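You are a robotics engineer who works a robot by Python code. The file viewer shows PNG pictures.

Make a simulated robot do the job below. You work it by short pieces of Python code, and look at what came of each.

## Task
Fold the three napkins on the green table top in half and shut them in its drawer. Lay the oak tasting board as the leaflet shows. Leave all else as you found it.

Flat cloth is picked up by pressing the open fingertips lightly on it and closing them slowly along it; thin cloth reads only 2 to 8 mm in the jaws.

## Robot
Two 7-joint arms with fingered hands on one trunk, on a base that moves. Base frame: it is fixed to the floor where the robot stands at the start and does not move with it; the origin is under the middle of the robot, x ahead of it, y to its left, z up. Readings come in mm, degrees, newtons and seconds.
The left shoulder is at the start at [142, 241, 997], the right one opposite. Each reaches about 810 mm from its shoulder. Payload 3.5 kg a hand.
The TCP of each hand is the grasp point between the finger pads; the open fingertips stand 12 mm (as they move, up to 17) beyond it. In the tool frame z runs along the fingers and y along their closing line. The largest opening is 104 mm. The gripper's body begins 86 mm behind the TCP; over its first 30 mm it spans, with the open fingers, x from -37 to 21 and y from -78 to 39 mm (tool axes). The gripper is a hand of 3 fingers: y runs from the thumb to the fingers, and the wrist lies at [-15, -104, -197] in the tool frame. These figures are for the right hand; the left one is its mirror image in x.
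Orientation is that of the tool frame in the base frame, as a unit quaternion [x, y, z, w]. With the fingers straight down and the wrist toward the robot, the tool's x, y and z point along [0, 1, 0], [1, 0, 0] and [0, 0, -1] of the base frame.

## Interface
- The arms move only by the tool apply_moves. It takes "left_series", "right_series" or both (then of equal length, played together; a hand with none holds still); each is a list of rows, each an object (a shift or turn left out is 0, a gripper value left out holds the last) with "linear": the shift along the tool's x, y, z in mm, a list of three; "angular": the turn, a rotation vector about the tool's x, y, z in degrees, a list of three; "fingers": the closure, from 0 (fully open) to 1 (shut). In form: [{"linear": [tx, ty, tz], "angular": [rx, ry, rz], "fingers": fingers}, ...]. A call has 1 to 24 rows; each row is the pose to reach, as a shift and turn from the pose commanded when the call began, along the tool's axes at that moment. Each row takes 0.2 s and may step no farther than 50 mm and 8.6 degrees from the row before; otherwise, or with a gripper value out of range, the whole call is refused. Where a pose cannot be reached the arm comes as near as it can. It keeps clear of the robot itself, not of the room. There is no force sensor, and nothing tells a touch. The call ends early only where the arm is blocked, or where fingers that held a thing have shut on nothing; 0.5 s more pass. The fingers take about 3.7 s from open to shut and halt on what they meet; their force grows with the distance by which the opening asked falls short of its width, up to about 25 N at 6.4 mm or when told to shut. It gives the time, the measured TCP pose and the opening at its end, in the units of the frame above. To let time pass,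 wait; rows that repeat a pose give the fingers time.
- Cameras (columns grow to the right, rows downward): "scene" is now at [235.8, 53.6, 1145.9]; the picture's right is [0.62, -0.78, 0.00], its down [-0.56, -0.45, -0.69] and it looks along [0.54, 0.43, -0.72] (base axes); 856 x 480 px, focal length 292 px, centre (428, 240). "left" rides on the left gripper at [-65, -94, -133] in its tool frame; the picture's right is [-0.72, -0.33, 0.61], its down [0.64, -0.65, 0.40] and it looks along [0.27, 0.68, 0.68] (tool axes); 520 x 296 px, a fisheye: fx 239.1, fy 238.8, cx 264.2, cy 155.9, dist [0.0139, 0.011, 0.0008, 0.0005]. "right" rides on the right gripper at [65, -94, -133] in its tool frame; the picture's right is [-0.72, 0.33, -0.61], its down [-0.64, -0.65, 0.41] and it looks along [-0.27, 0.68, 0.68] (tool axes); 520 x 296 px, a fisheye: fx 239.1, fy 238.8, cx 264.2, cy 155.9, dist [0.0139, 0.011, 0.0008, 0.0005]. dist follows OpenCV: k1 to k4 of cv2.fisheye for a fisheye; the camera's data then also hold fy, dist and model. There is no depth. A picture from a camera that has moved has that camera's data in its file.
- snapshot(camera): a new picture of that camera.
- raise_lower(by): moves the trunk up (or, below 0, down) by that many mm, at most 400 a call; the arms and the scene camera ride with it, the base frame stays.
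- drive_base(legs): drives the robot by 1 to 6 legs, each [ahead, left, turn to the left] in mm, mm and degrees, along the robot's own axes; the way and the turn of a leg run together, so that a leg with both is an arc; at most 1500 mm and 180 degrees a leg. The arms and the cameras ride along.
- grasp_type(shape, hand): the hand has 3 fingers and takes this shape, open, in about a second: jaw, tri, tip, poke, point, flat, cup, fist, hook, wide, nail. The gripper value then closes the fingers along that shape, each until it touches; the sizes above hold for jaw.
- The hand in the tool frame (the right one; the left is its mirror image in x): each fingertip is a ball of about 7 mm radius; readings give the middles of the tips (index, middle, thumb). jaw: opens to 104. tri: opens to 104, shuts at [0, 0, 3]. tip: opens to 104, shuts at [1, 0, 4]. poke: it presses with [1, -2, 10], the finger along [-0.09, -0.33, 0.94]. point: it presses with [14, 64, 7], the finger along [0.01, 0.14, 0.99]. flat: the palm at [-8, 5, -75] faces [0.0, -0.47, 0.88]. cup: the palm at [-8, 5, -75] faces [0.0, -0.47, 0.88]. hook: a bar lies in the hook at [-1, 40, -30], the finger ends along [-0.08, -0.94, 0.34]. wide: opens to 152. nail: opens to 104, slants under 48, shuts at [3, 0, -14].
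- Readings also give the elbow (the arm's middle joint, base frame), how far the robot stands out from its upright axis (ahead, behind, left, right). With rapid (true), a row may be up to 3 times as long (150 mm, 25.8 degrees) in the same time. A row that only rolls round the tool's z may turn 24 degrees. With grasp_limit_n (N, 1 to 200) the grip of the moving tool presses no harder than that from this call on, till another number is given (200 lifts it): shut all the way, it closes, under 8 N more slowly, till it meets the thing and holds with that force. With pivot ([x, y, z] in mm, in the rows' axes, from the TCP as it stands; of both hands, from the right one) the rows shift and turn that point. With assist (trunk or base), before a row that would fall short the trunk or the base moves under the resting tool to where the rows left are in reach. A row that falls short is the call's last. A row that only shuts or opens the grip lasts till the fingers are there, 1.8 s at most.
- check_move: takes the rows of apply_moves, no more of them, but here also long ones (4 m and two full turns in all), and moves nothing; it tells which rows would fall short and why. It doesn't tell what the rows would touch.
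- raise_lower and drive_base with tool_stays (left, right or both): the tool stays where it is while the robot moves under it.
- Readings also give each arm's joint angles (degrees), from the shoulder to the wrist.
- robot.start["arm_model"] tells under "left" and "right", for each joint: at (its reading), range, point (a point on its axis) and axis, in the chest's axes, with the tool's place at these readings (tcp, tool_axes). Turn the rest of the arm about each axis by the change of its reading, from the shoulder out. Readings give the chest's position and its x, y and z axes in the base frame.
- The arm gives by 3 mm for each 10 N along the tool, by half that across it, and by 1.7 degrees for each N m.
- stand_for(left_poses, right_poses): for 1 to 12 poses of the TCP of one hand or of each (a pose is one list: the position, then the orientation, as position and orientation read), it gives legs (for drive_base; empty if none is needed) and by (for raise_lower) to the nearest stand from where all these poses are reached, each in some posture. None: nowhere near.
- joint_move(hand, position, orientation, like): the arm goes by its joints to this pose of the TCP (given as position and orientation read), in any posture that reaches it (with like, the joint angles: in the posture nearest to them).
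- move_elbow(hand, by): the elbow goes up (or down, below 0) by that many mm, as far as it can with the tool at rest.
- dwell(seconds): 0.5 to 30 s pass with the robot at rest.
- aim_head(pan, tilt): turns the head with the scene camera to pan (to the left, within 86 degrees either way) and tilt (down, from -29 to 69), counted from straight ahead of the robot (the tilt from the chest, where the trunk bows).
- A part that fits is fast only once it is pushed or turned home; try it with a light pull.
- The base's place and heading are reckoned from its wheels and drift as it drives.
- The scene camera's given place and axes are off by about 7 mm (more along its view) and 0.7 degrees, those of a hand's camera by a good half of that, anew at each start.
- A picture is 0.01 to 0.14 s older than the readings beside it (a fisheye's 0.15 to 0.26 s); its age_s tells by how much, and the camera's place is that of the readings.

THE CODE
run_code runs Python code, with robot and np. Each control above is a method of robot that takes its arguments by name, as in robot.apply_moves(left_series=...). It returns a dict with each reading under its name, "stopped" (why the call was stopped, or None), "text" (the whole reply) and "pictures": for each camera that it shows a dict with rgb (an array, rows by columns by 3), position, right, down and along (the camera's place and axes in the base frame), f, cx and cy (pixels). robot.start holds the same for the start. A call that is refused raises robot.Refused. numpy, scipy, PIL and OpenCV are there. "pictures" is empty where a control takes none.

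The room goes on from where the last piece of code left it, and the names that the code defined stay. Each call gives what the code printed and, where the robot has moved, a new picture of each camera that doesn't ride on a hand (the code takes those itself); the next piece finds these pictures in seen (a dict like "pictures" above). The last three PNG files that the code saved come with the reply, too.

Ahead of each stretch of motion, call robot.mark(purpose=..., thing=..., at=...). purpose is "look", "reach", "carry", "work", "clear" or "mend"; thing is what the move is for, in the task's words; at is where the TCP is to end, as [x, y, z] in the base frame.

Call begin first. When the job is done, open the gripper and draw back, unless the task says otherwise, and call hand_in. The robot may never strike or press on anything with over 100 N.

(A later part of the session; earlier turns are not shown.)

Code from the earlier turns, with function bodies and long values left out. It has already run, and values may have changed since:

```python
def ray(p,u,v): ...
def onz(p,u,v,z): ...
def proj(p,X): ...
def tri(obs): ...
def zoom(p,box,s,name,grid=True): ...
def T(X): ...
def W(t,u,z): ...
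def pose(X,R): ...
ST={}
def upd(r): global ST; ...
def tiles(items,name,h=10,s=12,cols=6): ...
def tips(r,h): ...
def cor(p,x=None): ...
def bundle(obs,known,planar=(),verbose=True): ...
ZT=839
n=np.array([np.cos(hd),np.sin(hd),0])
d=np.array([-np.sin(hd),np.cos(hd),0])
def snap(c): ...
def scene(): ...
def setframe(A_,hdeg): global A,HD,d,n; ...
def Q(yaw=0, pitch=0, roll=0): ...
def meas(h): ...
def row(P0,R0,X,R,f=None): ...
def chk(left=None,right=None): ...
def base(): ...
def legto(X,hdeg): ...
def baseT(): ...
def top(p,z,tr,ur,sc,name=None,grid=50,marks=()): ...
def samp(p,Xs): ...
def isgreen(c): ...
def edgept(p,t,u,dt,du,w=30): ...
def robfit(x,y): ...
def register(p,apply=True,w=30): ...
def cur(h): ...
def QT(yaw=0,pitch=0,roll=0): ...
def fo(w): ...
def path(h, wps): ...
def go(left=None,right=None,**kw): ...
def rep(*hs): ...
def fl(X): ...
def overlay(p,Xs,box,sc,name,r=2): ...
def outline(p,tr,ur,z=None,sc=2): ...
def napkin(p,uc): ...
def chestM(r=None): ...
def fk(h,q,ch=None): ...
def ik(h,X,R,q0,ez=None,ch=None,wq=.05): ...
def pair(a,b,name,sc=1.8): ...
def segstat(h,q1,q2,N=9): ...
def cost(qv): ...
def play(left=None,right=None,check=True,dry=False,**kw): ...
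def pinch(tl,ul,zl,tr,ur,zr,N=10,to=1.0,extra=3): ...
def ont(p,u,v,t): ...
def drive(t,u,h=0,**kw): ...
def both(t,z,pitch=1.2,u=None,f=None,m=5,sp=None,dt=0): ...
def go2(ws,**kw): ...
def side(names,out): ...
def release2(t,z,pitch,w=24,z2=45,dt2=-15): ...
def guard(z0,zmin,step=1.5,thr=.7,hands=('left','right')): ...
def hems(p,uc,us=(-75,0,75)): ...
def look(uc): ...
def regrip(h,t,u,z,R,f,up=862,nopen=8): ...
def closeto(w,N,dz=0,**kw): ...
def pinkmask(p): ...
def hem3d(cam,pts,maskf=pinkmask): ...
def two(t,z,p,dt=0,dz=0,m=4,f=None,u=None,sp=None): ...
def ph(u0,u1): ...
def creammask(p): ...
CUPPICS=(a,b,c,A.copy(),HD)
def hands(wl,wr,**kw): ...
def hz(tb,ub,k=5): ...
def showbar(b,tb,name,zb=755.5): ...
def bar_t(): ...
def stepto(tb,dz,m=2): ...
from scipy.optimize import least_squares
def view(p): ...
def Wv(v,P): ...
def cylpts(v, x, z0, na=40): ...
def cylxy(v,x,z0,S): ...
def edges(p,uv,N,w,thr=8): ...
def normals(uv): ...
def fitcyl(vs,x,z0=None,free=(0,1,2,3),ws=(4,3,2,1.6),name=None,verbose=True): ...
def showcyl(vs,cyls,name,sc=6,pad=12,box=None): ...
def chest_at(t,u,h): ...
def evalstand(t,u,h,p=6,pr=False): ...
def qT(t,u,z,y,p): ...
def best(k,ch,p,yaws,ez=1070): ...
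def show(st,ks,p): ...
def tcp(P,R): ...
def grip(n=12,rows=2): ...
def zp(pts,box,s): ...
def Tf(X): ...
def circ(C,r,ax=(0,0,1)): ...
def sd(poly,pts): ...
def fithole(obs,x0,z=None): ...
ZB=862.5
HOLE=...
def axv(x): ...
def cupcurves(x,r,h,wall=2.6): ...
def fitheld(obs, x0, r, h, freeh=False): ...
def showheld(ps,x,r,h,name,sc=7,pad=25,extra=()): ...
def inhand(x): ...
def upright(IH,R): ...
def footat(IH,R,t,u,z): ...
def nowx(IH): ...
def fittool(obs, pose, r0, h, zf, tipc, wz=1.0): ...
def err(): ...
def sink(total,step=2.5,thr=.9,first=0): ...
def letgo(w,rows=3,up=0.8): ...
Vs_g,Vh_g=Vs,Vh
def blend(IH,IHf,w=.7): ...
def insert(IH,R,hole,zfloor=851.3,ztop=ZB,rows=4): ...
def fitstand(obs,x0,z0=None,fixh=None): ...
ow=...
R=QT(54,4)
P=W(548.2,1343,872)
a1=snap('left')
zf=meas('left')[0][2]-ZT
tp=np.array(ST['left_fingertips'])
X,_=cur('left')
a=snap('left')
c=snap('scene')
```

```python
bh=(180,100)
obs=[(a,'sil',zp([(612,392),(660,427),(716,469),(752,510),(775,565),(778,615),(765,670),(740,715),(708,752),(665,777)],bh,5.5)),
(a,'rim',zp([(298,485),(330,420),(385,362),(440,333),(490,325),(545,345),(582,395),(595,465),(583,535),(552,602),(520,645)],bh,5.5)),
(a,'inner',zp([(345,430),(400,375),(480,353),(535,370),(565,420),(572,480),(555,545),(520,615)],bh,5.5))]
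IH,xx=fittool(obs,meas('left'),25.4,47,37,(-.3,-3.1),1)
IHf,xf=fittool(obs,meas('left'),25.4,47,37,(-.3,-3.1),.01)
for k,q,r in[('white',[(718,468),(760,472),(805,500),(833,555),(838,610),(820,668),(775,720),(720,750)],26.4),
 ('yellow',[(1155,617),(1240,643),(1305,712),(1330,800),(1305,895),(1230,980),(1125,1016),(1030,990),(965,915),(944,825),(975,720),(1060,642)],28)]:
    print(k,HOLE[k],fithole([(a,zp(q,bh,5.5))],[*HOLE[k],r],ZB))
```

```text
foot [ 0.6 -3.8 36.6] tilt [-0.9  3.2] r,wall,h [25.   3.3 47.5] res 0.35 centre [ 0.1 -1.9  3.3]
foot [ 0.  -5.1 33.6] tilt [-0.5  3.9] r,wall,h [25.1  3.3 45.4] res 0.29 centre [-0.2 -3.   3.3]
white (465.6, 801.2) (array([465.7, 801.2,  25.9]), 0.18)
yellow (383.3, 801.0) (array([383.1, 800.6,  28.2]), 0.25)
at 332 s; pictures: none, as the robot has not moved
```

```python
IHb=blend(IH,IHf,.65)
robot.mark(purpose='carry',thing='white pot',at=fl(footat(IHb,cur('left')[1],*HOLE['white'],851)))
ok=insert(IHb,cur('left')[1],HOLE['white'],rows=2)
a=snap('left');a=snap('left');c=snap('scene')
showheld([a,c],nowx(IHb),xx[5],xx[7],'f.png',sc=7,pad=18,extra=[circ(W(*HOLE['white'],ZB),26.4)])
```

```text
left T [467.  800.6 902.1] w 39.8 err [-0.5  0.4  0.3] [0.2 0.2 0.3] q [61.5, 26.0, -42.1, 68.0, 30.6, -64.8, 27.9] elb [ 200.2 1090.  1055. ] tips [[-6.2, 25.8, 3.9], [11.4, 23.9, 4.0], [0.2, -32.4, 3.3]]
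t 333.6 chest z 1204.0
left T [467.1 800.8 896.1] w 39.8 err [-0.9  0.9  0.3] [0.2 0.3 0.2] q [61.1, 25.8, -42.2, 67.5, 30.4, -63.9, 27.9] elb [ 198.9 1089.4 1053. ] tips [[-6.2, 25.8, 3.9], [11.4, 23.9, 4.0], [0.2, -32.4, 3.3]]
t 334.4 chest z 1204.0
left T [467.3 800.8 888.2] w 39.6 err [-0.8  1.   1.3] [0.1 0.2 0.2] q [60.5, 25.6, -42.3, 66.6, 30.0, -62.7, 27.8] elb [ 197.7 1088.9 1050. ] tips [[-5.7, 25.3, 4.3], [11.4, 23.9, 4.0], [0.2, -32.4, 3.3]]
t 335.1 chest z 1204.0
foot [465.4 802.  851.4   0.   -0.2   3. ] err [-0.8  1.   1.3]
at 335 s; pictures: scene, f.png
```

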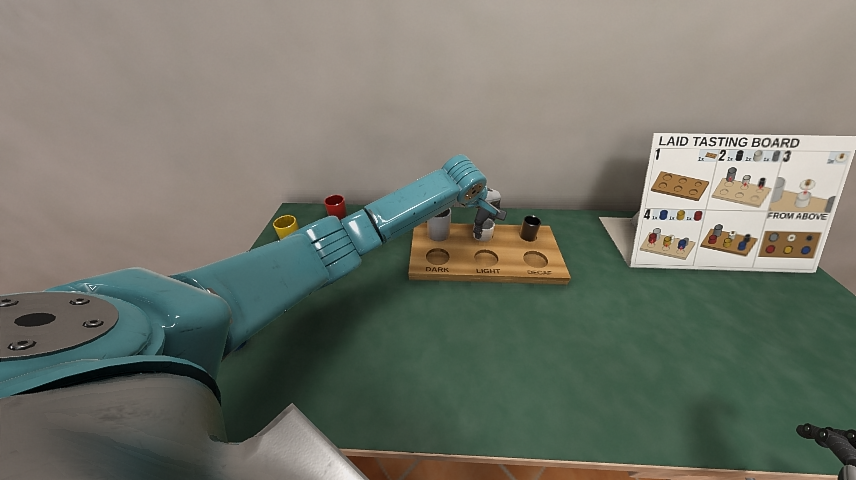

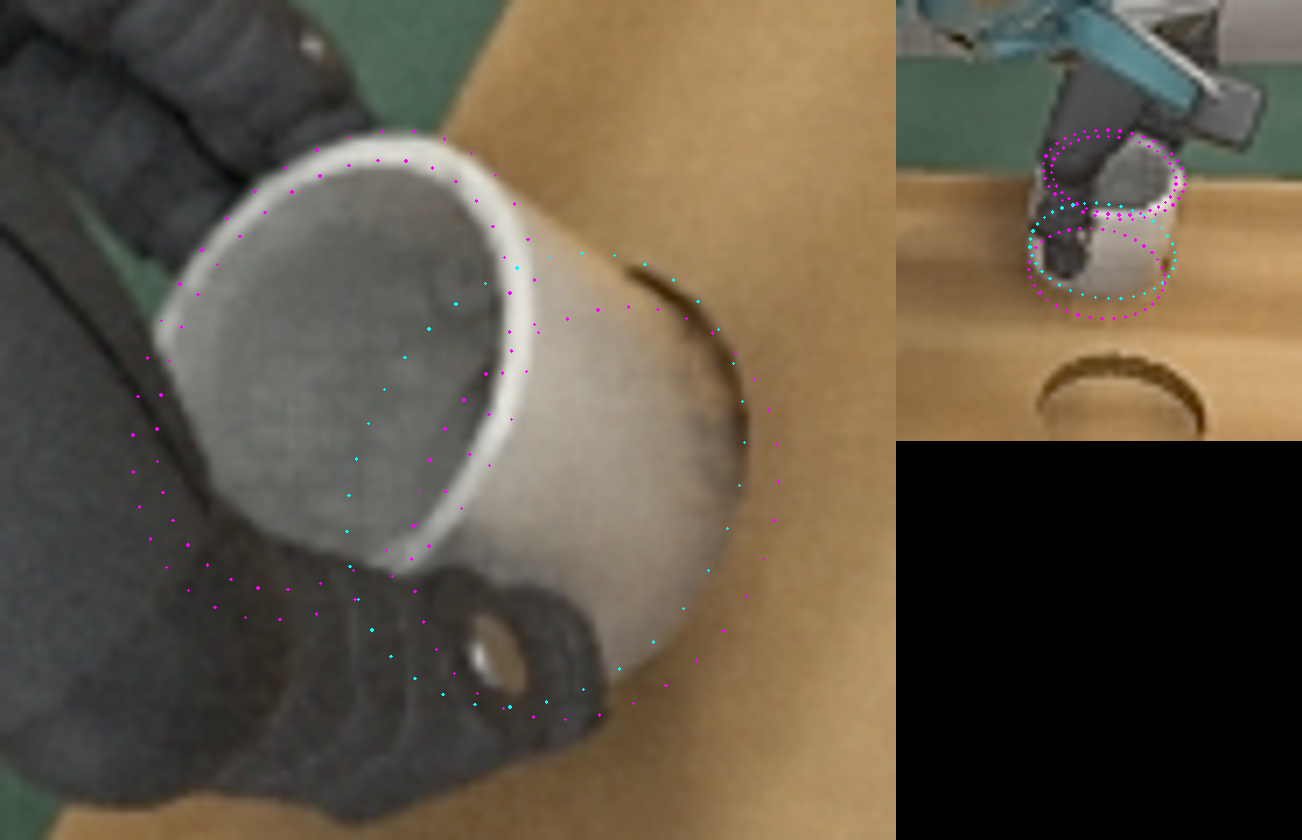

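```python
ps,ph_=Vs_g[0],Vh_g[0]
X,e=tri([(ps,*zp((382,252),(365,212),24)),(ph_,*zp((343,312),(310,85),14))]);print('knob top',T(X),e)
oh=zp([(490,205),(580,228),(640,285),(665,375),(635,490),(560,580),(470,635),(390,658),(290,640),(215,570),(190,470),(215,380),(400,220)],(310,85),14)
os_=zp([(160,390),(185,315),(250,262),(480,228),(580,275),(628,350),(605,450),(520,515),(390,548),(270,525),(190,470)],(365,212),24)
def f(x):
    P=np.vstack([circ(W(x[0],x[1],x[2]),x[3]),circ(W(x[0],x[1],x[2]-3),x[3])]);return np.r_[sd(proj(ph_,P),oh),sd(proj(ps,P),os_)]
o=least_squares(f,[495,1068,850,25]);print('disc top',np.round(o.x,1),np.std(o.fun));LD=o.x
kn=zp([(275,340),(290,275),(350,243),(405,268),(445,325),(483,395),(455,455),(400,478),(345,452),(305,395)],(310,85),14)
def f(x):
    P=np.vstack([circ(W(x[0],x[1],LD[2]),x[3]),circ(W(x[0],x[1],x[2]),x[3])]);return sd(proj(ph_,P),kn)
o=least_squares(f,[LD[0],LD[1],868,7]);print('knob',np.round(o.x,1),np.std(o.fun))
zoom(a1 if False else CUPPICS[1],(185,105,235,150),14,'l1.png')
```

```text
knob top [ 503.8 1074.3  861.3] [array([-0.,  0.]), array([-0. , -0.1])]
disc top [ 502.4 1074.8  844.5   27.2] 0.2545172374686261
knob [ 502.3 1074.8  863.7    8. ] 0.18856244634111158
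at 335 s; pictures: l1.png
```

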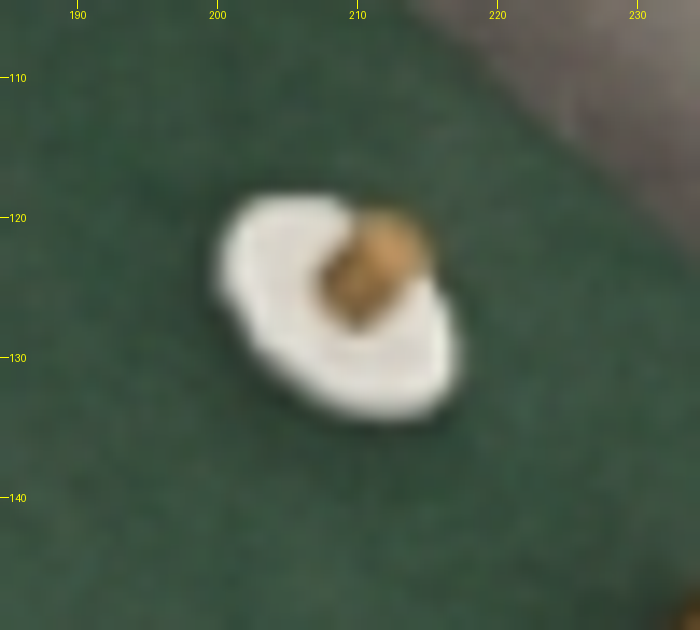

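```python
robot.mark(purpose='clear',thing='white pot',at=fl(cur('left')[0]+[0,0,50]))
letgo(66,2,up=1)
X,R=cur('left')
robot.mark(purpose='reach',thing='lid',at=fl(W(502,1075,861)))
go(left=[(X+[0,0,40],R,None,3),(W(455,835,975),QT(-27,2),fo(58),3),(W(470,1010,975),QT(-17,2),fo(44),5),(W(492,1074,905),QT(-12,1),fo(38),4)])
a=snap('left');a=snap('left');c=snap('scene');zoom(a,(240,150,380,290),7,'a.png');zoom(c,(365,195,560,260),7,'c.png')
```

```text
left T [467.1 800.9 887.9] w 48.1 err [-0.9  1.1 -0. ] [0.2 0.2 0.3] q [60.5, 25.6, -42.3, 66.6, 30.0, -62.8, 27.8] elb [ 197.7 1088.9 1050. ] tips [[-6.0, 30.4, 4.3], [10.9, 28.5, 3.7], [0.2, -35.9, 2.9]]
t 336.0 chest z 1204.0
Traceback (most recent call last):
  File "code156", line 2, in <module>
    letgo(66,2,up=1)
    ~~~~~^^^^^^^^^^^
  File "code143", line 4, in letgo
    assert ST['left_gripper_width']>w-5
           ^^^^^^^^^^^^^^^^^^^^^^^^^^^^
AssertionError
at 336 s; pictures: scene
```

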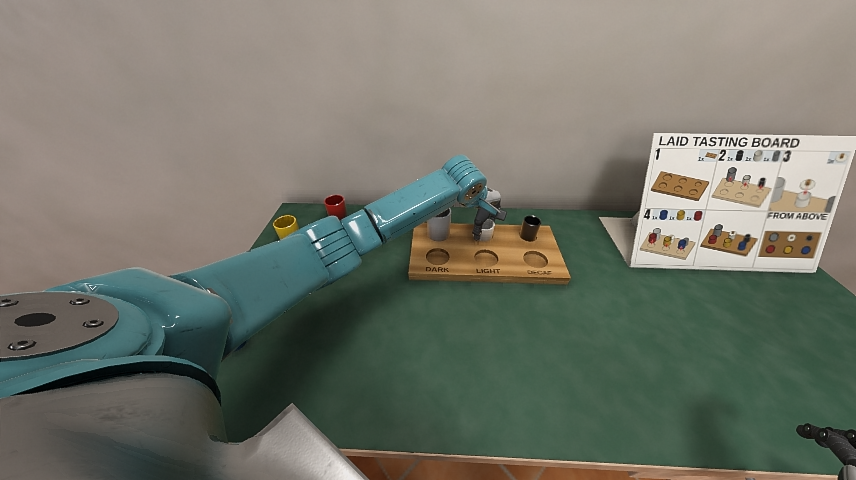

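```python
r=robot.snapshot(camera='scene');wd=r.get('left_gripper_width');print(wd)
def letgo(w,rows=2,up=0):
    X,R=cur('left')
    play(left=[(X,R,fo(w))],check=False)
    for i in range(3):
        if ST['left_gripper_width']>w-6: return
        play(left=[(X,R,fo(w))],check=False)
    raise Exception('not open')
if wd is None or wd<60: letgo(66)
X,R=cur('left')
robot.mark(purpose='reach',thing='lid',at=fl(W(502,1075,861)))
go(left=[(X+[0,0,40],R,None,3),(W(455,835,975),QT(-27,2),fo(58),3),(W(470,1010,975),QT(-17,2),fo(44),5),(W(492,1074,905),QT(-12,1),fo(38),4)])
a=snap('left');a=snap('left');c=snap('scene');zoom(a,(240,150,380,290),7,'a.png');zoom(c,(365,195,560,260),7,'c.png')
```

```text
None
left T [467.2 800.9 888. ] w 68.2 err [-0.8  1.1  0.1] [0.2 0.3 0.2] q [60.5, 25.6, -42.2, 66.7, 30.0, -62.8, 27.8] elb [ 197.7 1088.9 1050. ] tips [[-6.0, 40.0, 4.4], [11.3, 40.3, 4.3], [0.4, -42.5, 3.3]]
t 336.5 chest z 1204.0
left T [ 492.  1074.9  905.5] w 35.6 err [0.  0.9 0.5] [-0.1  0.  -0.1] q [39.9, 59.8, -26.6, 85.9, 44.4, -64.2, 32.9] elb [ 163.7 1276.3 1079. ] tips [[-5.7, 25.4, 4.2], [11.0, 25.5, 3.6], [0.6, -26.7, 2.9]]
t 339.9 chest z 1204.7
at 340 s; pictures: scene, a.png, c.png
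```

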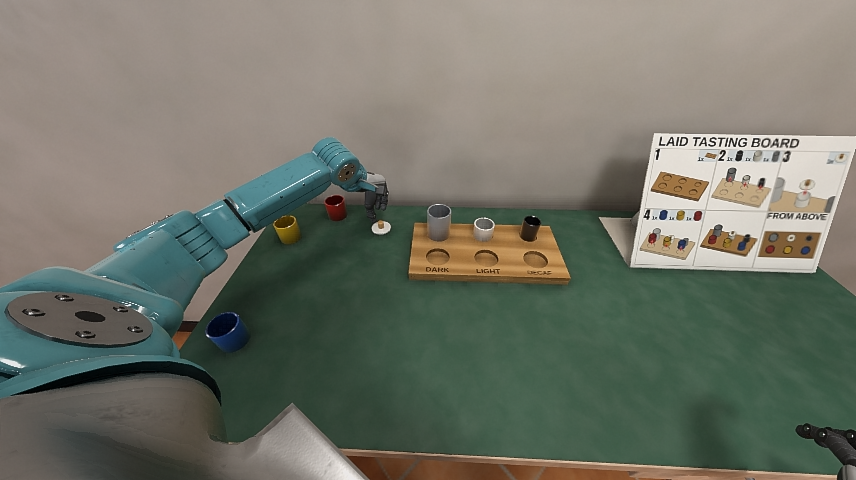

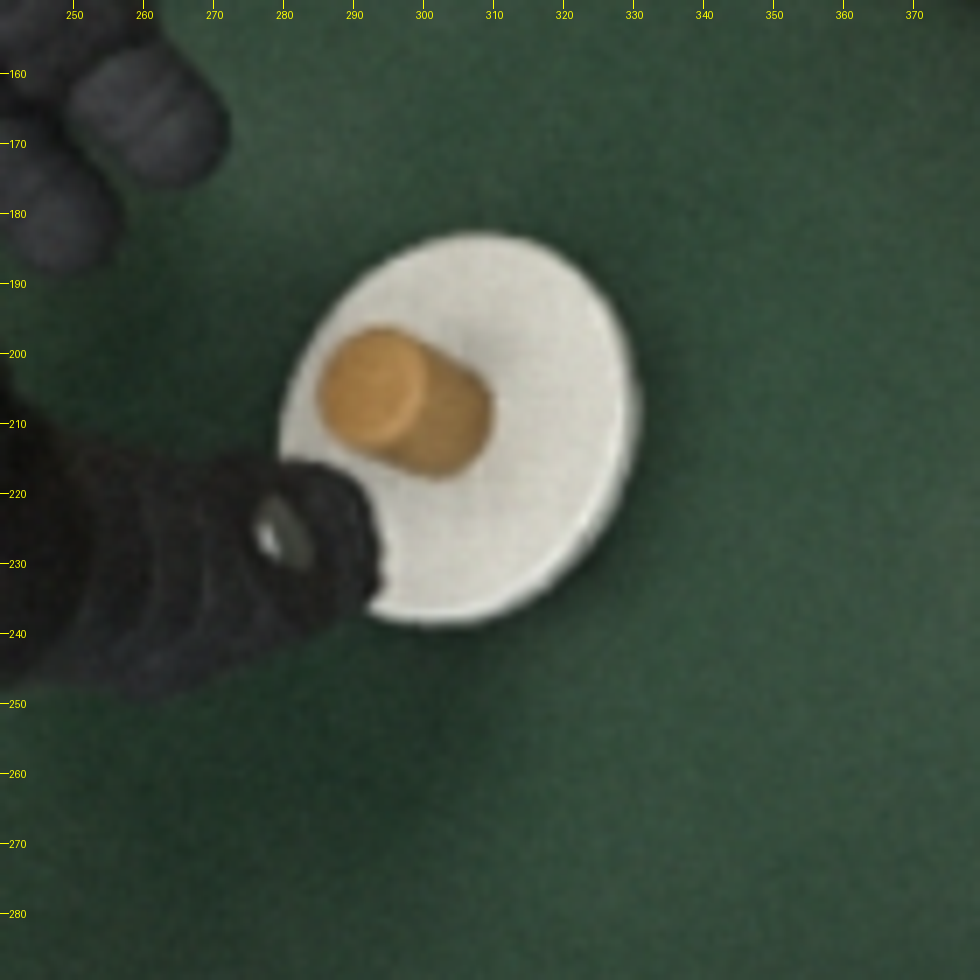

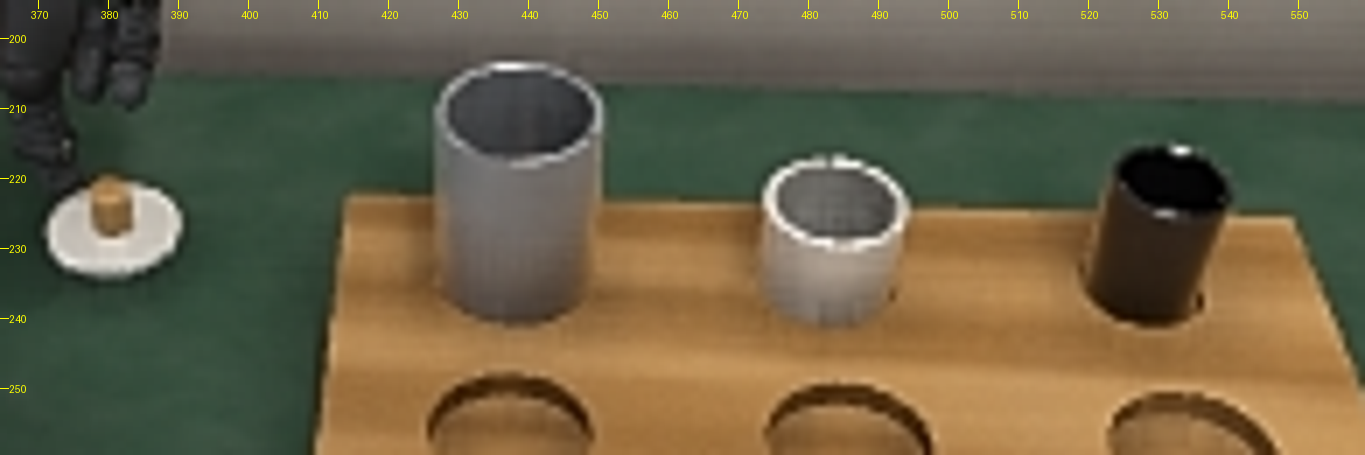

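```python
bl=(240,150)
od=zp([(278,440),(300,350),(355,278),(420,241),(485,231),(555,252),(612,305),(637,370),(642,425),(622,505),(570,572),(500,615),(435,627),(375,613)],bl,7)
ok_=zp([(317,395),(335,350),(380,326),(410,333),(470,370),(494,410),(478,460),(440,479),(400,470),(350,445)],bl,7)
def f(x):
    P=np.vstack([circ(W(x[0],x[1],x[2]),x[3]),circ(W(x[0],x[1],x[2]-x[6]),x[3])]);K=np.vstack([circ(W(x[0],x[1],x[2]),x[5]),circ(W(x[0],x[1],x[4]),x[5])])
    return np.r_[sd(proj(ph_,P),oh),sd(proj(a,P),od),sd(proj(ph_,K),kn),sd(proj(a,K),ok_),(x[6]-3)*.3]
o=least_squares(f,[502,1075,846,27,864,8,3]);print(np.round(o.x,1),np.std(o.fun));LD=o.x
print('pot rim',[T(onz(c,*zp((835,201),(365,195),7),z)) for z in(896,898,900)])
```

```text
[ 499.8 1074.6  845.8   26.7  864.     7.8    3.7] 0.5602348474078218
pot rim [array([469.9, 803. , 896. ]), array([467.4, 803.5, 898. ]), array([465. , 803.9, 900. ])]
at 340 s; pictures: none, as the robot has not moved
```

```python
G=np.array([1.8,0,3.5])
R=QT(-12,0.5);P=W(500,1074.6,856)
robot.mark(purpose='reach',thing='lid',at=fl(tcp(P,R)))
go(left=[(tcp(P+[0,0,22],R),R,None,2),(tcp(P,R),R,None,3)])
assert np.linalg.norm(err())<1.6
grip(9,1)
a1=snap('left');a1=snap('left');pose1=meas('left');zf=meas('left')[0][2]-ZT;tp=np.array(ST['left_fingertips']);print(zf,tp)
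zoom(a1,(210,140,350,280),7,'a.png')
```

```text
left T [ 499.5 1073.6  861.1] w 36.7 err [-0.1  0.8  1.6] [-0.1 -0.2 -0.1] q [38.8, 55.7, -28.0, 79.1, 42.1, -58.5, 30.9] elb [ 162.9 1262.8 1061. ] tips [[-5.7, 25.4, 4.2], [11.0, 25.5, 3.6], [0.6, -26.7, 2.9]]
t 341.2 chest z 1204.8
Traceback (most recent call last):
  File "code159", line 5, in <module>
    assert np.linalg.norm(err())<1.6
           ^^^^^^^^^^^^^^^^^^^^^^^^^
AssertionError
at 341 s; pictures: scene
```

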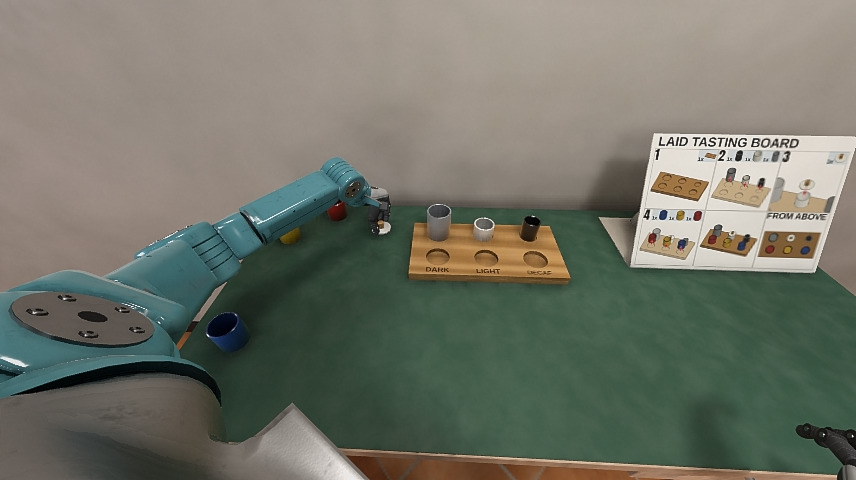

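```python
a1=snap('left');zoom(a1,(210,140,350,280),7,'a.png')
```

```text
at 341 s; pictures: a.png
```

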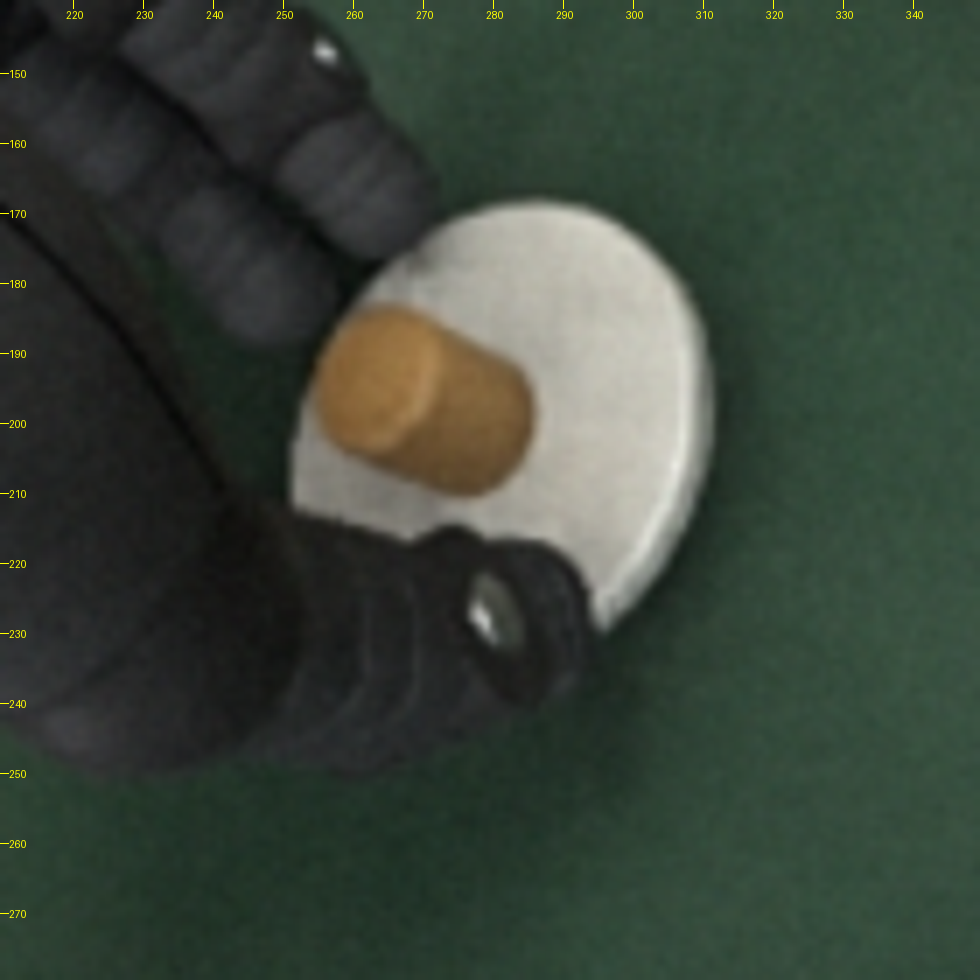

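```python
b3=(210,140)
od3=zp([(291,460),(315,360),(360,288),(450,220),(535,199),(620,222),(685,290),(714,400),(695,505),(650,585),(605,630)],b3,7)
ok3=zp([(313,390),(335,335),(390,301),(420,307),(500,355),(537,415),(515,475),(468,497),(400,477),(345,450)],b3,7)
def f(x):
    P=np.vstack([circ(W(x[0],x[1],x[2]),x[3]),circ(W(x[0],x[1],x[2]-x[6]),x[3])]);K=np.vstack([circ(W(x[0],x[1],x[2]),x[5]),circ(W(x[0],x[1],x[4]),x[5])])
    return np.r_[sd(proj(a1,P),od3),sd(proj(a,P),od),sd(proj(a1,K),ok3),sd(proj(a,K),ok_),(x[6]-3)*.3]
o=least_squares(f,[502,1075,846,27,864,8,3]);print(np.round(o.x,1),np.std(o.fun));LD2=o.x
```

```text
[ 497.4 1072.7  849.3   26.1  866.8    7.7    3.6] 0.6822637474154158
at 341 s; pictures: none, as the robot has not moved
```

```python
R=QT(-12,0.5);X=tcp(W(497.8,1072.6,859.8),R)
play(left=[(X,R,fo(30))],check=False)
grip(9,1)
a1=snap('left');a1=snap('left');pose1=meas('left');zf=meas('left')[0][2]-ZT;tp=np.array(ST['left_fingertips']);print(zf,tp)
zoom(a1,(210,140,350,280),6,'a1.png')
assert 5<ST['left_gripper_width']<20
go(left=[(X+[0,0,14],R,None,2),(W(490,1065,915),QT(-13,.5),None,2)])
a=snap('left');a=snap('left');zoom(a,(210,140,350,280),6,'a.png')
```

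```text
left T [ 497.4 1072.1  863.5] w 32.2 err [-0.   1.2  0.2] [-0.1 -0.1 -0.1] q [38.8, 55.9, -28.0, 80.0, 42.0, -59.3, 31.4] elb [ 163.3 1263.7 1062. ] tips [[-5.7, 17.6, 2.7], [11.0, 23.2, 2.9], [-0.8, -17.1, 3.1]]
t 341.9 chest z 1204.7
left T [ 497.6 1072.   863.6] w 9.2 err [0.2 1.1 0.3] [-0.1 -0.1 -0.1] q [38.8, 56.0, -27.9, 80.0, 42.0, -59.2, 31.4] elb [ 163.3 1263.7 1062. ] tips [[-5.7, 11.2, 4.5], [11.2, 5.9, 4.0], [0.1, -14.9, 3.2]]
t 343.8 chest z 1204.7
24.600000000000023 [[ -5.7  11.2   4.5]
 [ 11.2   5.9   4. ]
 [  0.1 -14.9   3.2]]
left T [ 489.6 1066.2  915.9] w 6.7 err [-0.4  1.2  0.9] [-0.2  0.  -0. ] q [41.4, 59.1, -26.3, 86.7, 44.7, -66.6, 31.9] elb [ 166.7 1273.1 1079. ] tips [[-5.7, 11.2, 4.5], [11.2, 5.2, 4.0], [-0.1, -14.5, 3.9]]
t 345.1 chest z 1204.7
at 345 s; pictures: scene, a1.png, a.png
```

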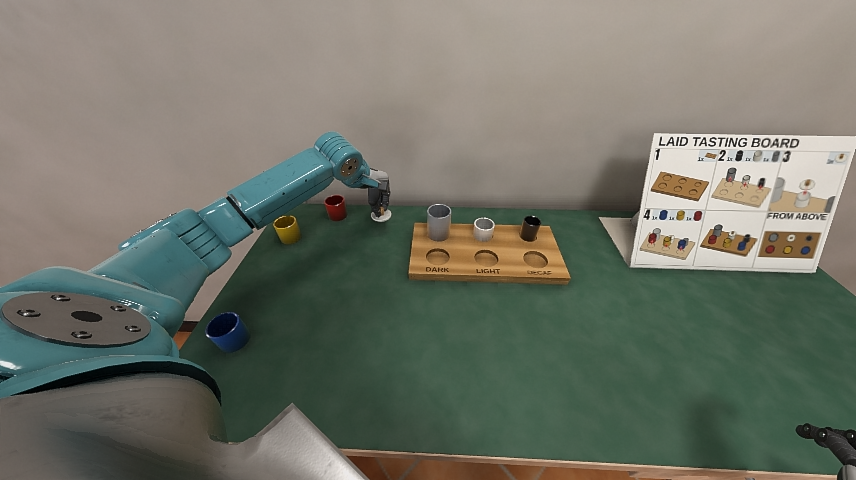

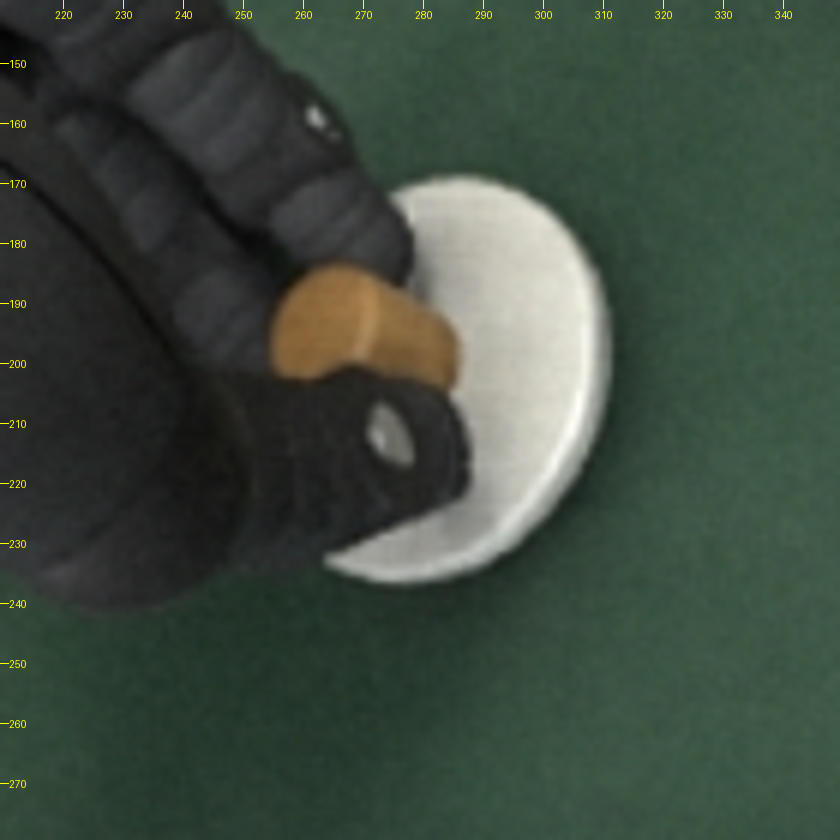

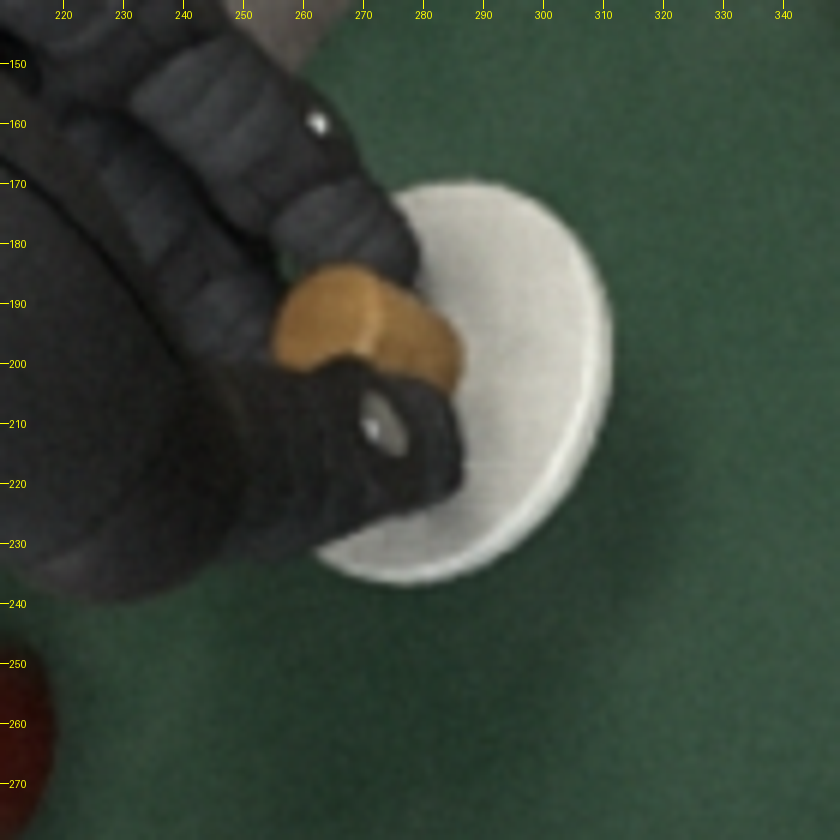

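```python
robot.mark(purpose='carry',thing='lid',at=fl(W(*HOLE['white'],917)))
go(left=[(W(475,1020,975),QT(-17,.5),None,3),(W(455,905,990),QT(-24,.5),None,4),(W(452,818,975),QT(-30,.5),None,3),(W(452,803,952),QT(-30,.5),None,2)])
a=snap('left');a=snap('left');c=snap('scene');zoom(a,(220,140,380,280),7,'a.png');zoom(c,(455,190,515,250),14,'c.png')
```

```text
left T [451.6 803.6 952. ] w 6.5 err [-0.4  0.6  0. ] [-0.1  0.1 -0. ] q [66.1, 27.2, -42.3, 73.1, 34.2, -75.6, 28.9] elb [ 211.  1090.3 1077. ] tips [[-5.7, 11.2, 4.5], [11.2, 5.2, 4.0], [-0.1, -14.5, 3.9]]
t 347.9 chest z 1204.9
at 348 s; pictures: scene, a.png, c.png
```

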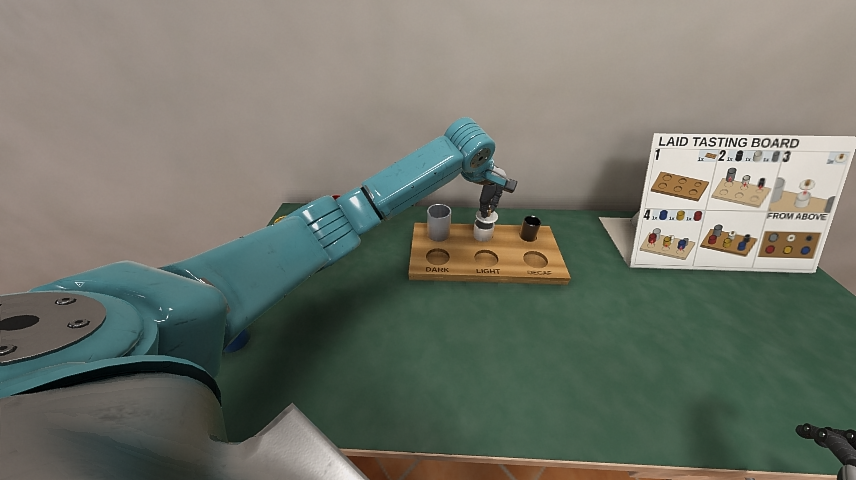

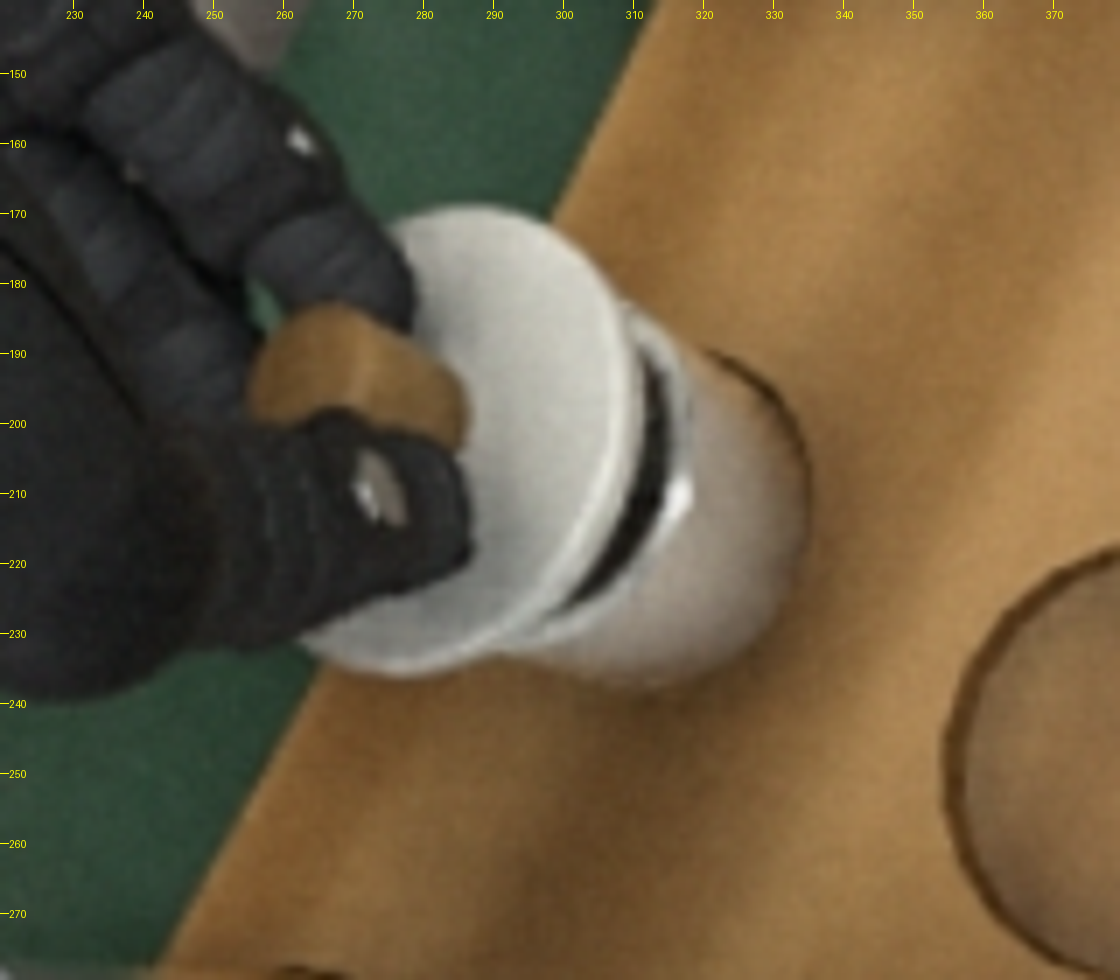

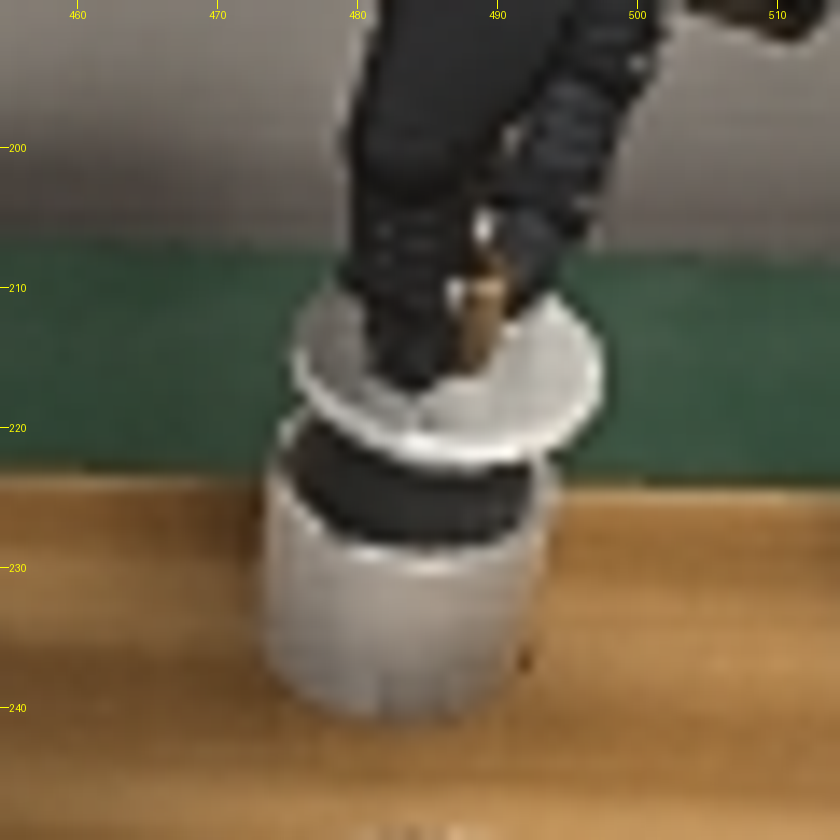

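```python
b4=(220,140)
od4=zp([(400,220),(475,202),(550,225),(605,280),(637,360),(640,430),(618,510),(565,595),(495,652),(410,677),(350,668),(305,642)],b4,7)
ok4=zp([(247,395),(270,335),(325,302),(360,309),(435,356),(470,410),(460,450)],b4,7)
os4=zp([(293,350),(315,300),(560,300),(603,370),(580,430),(520,460),(450,468),(370,440),(315,400)],(455,190),14)
Xm,Rm=meas('left')
def lidcurves(x):
    ax=np.array([x[3],x[4],-1.]);ax/=np.linalg.norm(ax);w=Rm.apply(ax);C=Xm+Rm.apply(x[:3])
    return ax,np.vstack([circ(C,x[5],w),circ(C-w*3.6,x[5],w)]),np.vstack([circ(C,7.7,w),circ(C+w*17.5,7.7,w)])
for wz in(.01,2):
    def f(x):
        ax,P,K=lidcurves(x);return np.r_[sd(proj(a,P),od4),sd(proj(a,K),ok4),(x[2]-14.3)*wz,(x[5]-26.1)*2]
    o=least_squares(f,[0,0,14.3,0,0,26.1]);xl=o.x;print(np.round(xl[:3],1),np.round(np.degrees(xl[3:5]),1),round(xl[5],1),round(np.std(o.fun),2),'scene res',np.round(sd(proj(c,lidcurves(xl)[1]),os4),1))
# reference: the lid as it stood on the table after the grip
Xm,Rm=pose1;b5=(210,140)
od5=zp([(390,192),(460,175),(530,197),(585,255),(612,340),(600,420),(555,500),(490,560),(405,585),(330,566)],b5,6);ok5=zp([(270,335),(295,282),(340,264),(370,271),(435,311),(461,355),(453,390)],b5,6)
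def f(x):
    ax,P,K=lidcurves(x);return np.r_[sd(proj(a1,P),od5),sd(proj(a1,K),ok5),(x[2]-14.3)*2,(x[5]-26.1)*2]
o=least_squares(f,[0,0,14.3,0,0,26.1]);xr=o.x;print('ref',np.round(xr[:3],1),np.round(np.degrees(xr[3:5]),1),round(xr[5],1),round(np.std(o.fun),2),'true up in tool',np.round(np.degrees(Rm.inv().apply([0,0,1.])[:2]),1))
Xm,Rm=meas('left')
op=[(a,'inner',zp([(640,345),(663,385),(670,440),(655,510),(615,570),(560,608)],b4,7)),(a,'rim',zp([(625,298),(660,322),(687,375),(697,450),(680,525),(630,595),(565,642),(505,654)],b4,7))]
for h in(46,48): fitstand(op,[465.6,801.5,25.1,h],z0=851.3,fixh=h)
```

```text
[-0.9 -0.2 14.3] [-0.1  2.9] 26.0 0.32 scene res [ 0.2 -0.   0.1 -0.4 -0.3  0.   0.4 -0.  -0.1]
[-0.9 -0.1 14.3] [-0.1  2.9] 26.0 0.32 scene res [ 0.2 -0.   0.1 -0.4 -0.3 -0.   0.4 -0.  -0.1]
ref [-0.2 -0.  14.2] [-1.9  1.1] 26.2 0.25 true up in tool [-0.1  0.6]
[465.1 801.3  25.4  46.    4. ] res 0.26
[463.7 801.2  25.2  48.    4. ] res 0.25
at 348 s; pictures: none, as the robot has not moved
```

```python
ax=np.array([np.radians(1.0),np.radians(2.5),-1]);ax/=np.linalg.norm(ax)
IHl=(xl[:3]-ax*10.3,ax)
robot.mark(purpose='carry',thing='lid',at=fl(footat(IHl,cur('left')[1],465.3,801.4,891)))
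R=upright(IHl,cur('left')[1]);hp=(465.3,801.3)
go(left=[(footat(IHl,R,*hp,910),R,None,2),(footat(IHl,R,*hp,900.5),R,None,2)])
e=err();fix=-(n*e[0]+d*e[1]) if np.hypot(*e[:2])>.35 else 0
go(left=[(footat(IHl,R,*hp,895)+fix,R,None,2)],check=False)
print(nowx(IHl))
if err()[2]<1.1:
    go(left=[(footat(IHl,R,*hp,890)+fix,R,None,2)],check=False);print(nowx(IHl))
a=snap('left');a=snap('left');c=snap('scene');zoom(a,(220,140,380,280),7,'a.png');zoom(c,(455,190,515,250),14,'c.png')
```

```text
left T [465.  802.7 925.8] w 6.3 err [-0.2  0.6  0.7] [-0.  -0.3 -0. ] q [64.2, 26.5, -42.8, 69.5, 31.8, -69.3, 28.1] elb [ 206.2 1088.9 1067. ] tips [[-5.7, 11.2, 4.5], [11.2, 5.2, 4.0], [-0.1, -14.5, 3.9]]
t 349.1 chest z 1204.9
left T [465.  803.  919.7] w 5.9 err [-0.5  1.4  0.1] [ 0.  -0.2 -0.1] q [63.7, 26.4, -42.9, 69.0, 31.5, -68.6, 28.1] elb [ 205.  1088.3 1065. ] tips [[-5.7, 11.2, 4.5], [11.2, 6.3, 4.5], [0.2, -13.4, 2.7]]
t 349.8 chest z 1204.9
[465.  802.  895.1   0.1   0.2   3. ]
left T [465.2 802.  916.8] w 5.9 err [-0.2  0.4  2.2] [-0.  -0.3 -0.1] q [63.5, 26.1, -42.9, 68.5, 31.3, -67.9, 28.1] elb [ 204.6 1087.4 1064. ] tips [[-5.7, 11.2, 4.5], [11.2, 6.3, 4.5], [0.2, -13.4, 2.7]]
t 350.5 chest z 1205.0
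[465.3 801.  892.2   0.1   0.3   3. ]
at 350 s; pictures: scene, a.png, c.png
```

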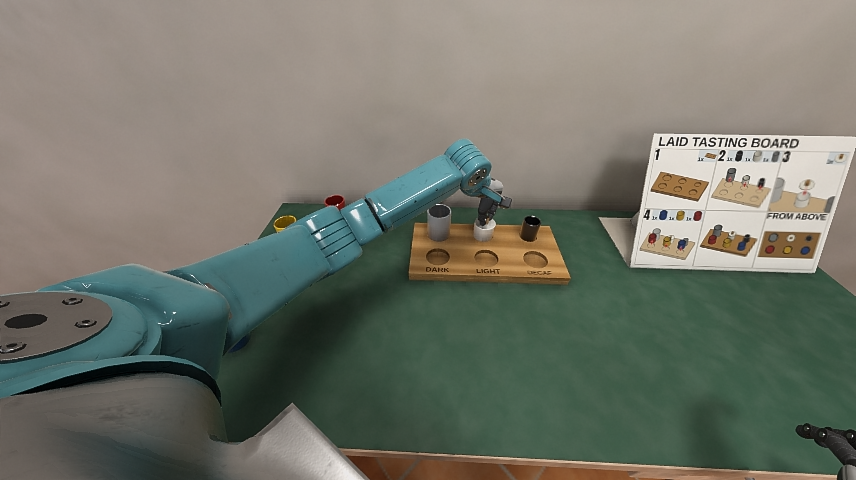

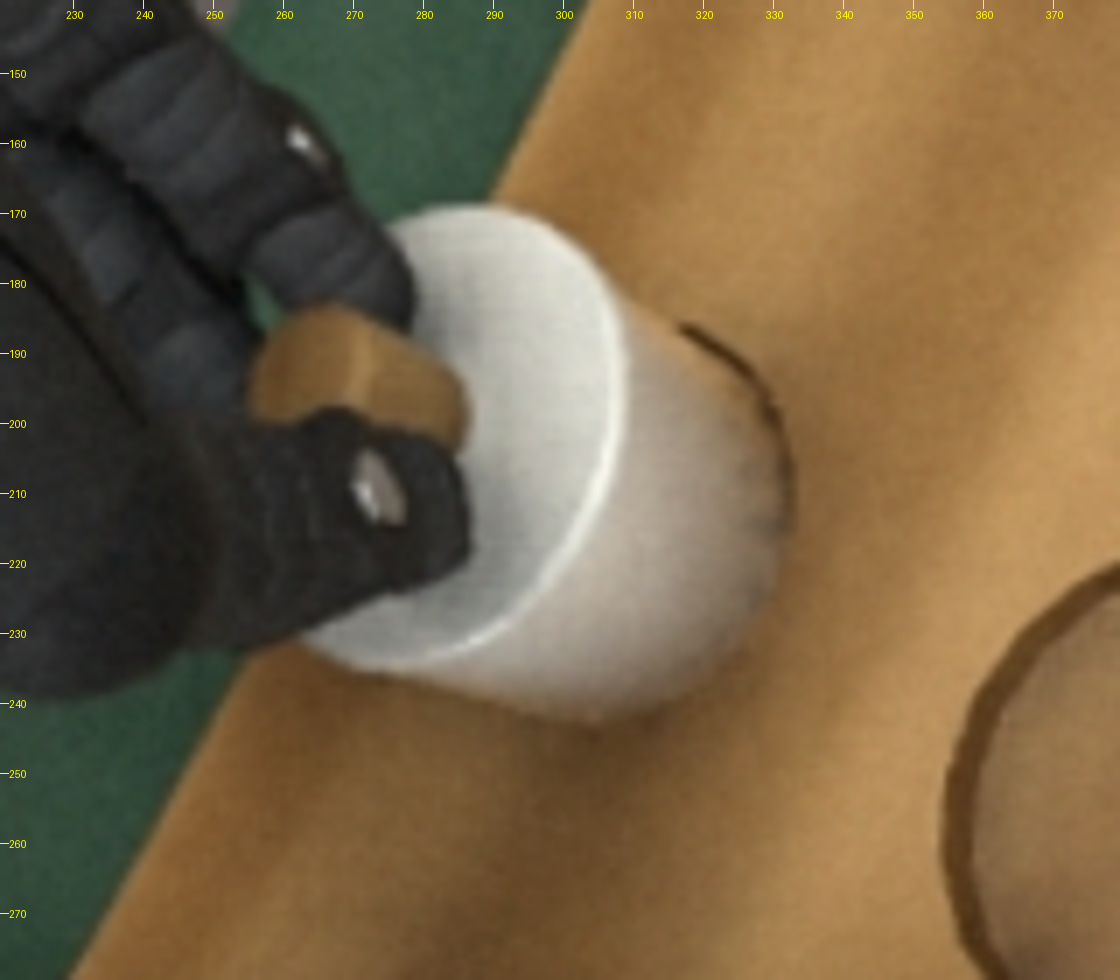

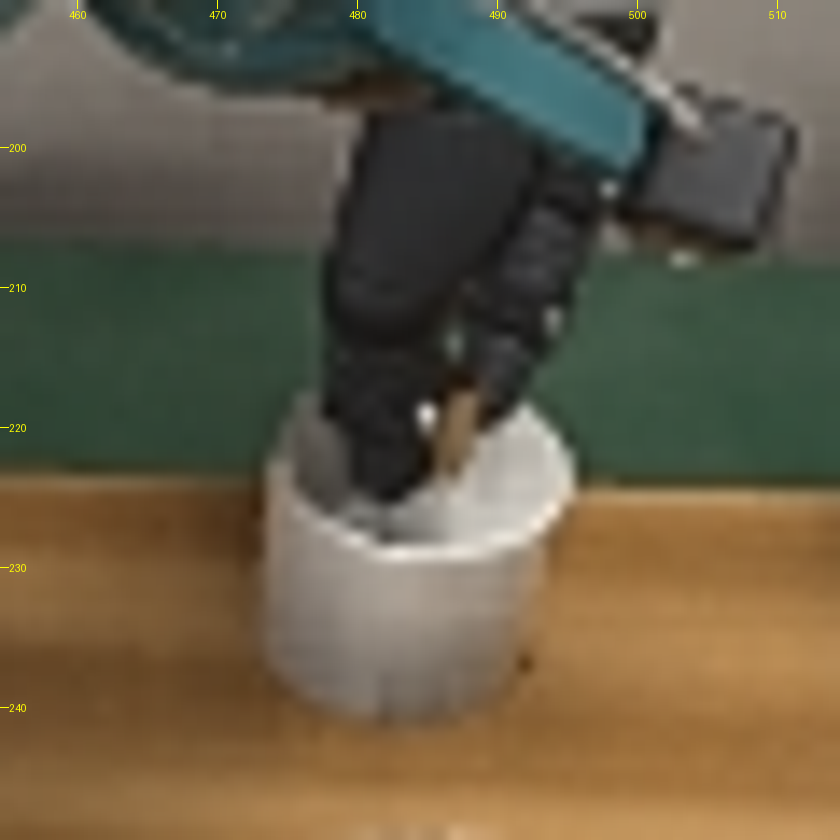

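```python
robot.mark(purpose='work',thing='lid',at=fl(cur('left')[0]-[0,0,2.5]))
X,R=cur('left');play(left=[(X-[0,0,2.5],R,None)],check=False);print(nowx(IHl),err())
a2=snap('left');a2=snap('left');zoom(a2,(220,140,380,280),7,'a.png')
```

```text
left T [465.4 801.9 916.8] w 5.9 err [-0.   0.4  4.7] [-0.1 -0.  -0. ] q [63.5, 26.0, -43.0, 68.3, 31.1, -67.9, 28.0] elb [ 204.2 1086.4 1064. ] tips [[-5.7, 11.2, 4.5], [11.2, 6.3, 4.5], [0.2, -13.4, 2.7]]
t 351.0 chest z 1205.0
[465.5 801.  892.2  -0.1   0.1   3. ] [-0.   0.4  4.7]
at 351 s; pictures: scene, a.png
```

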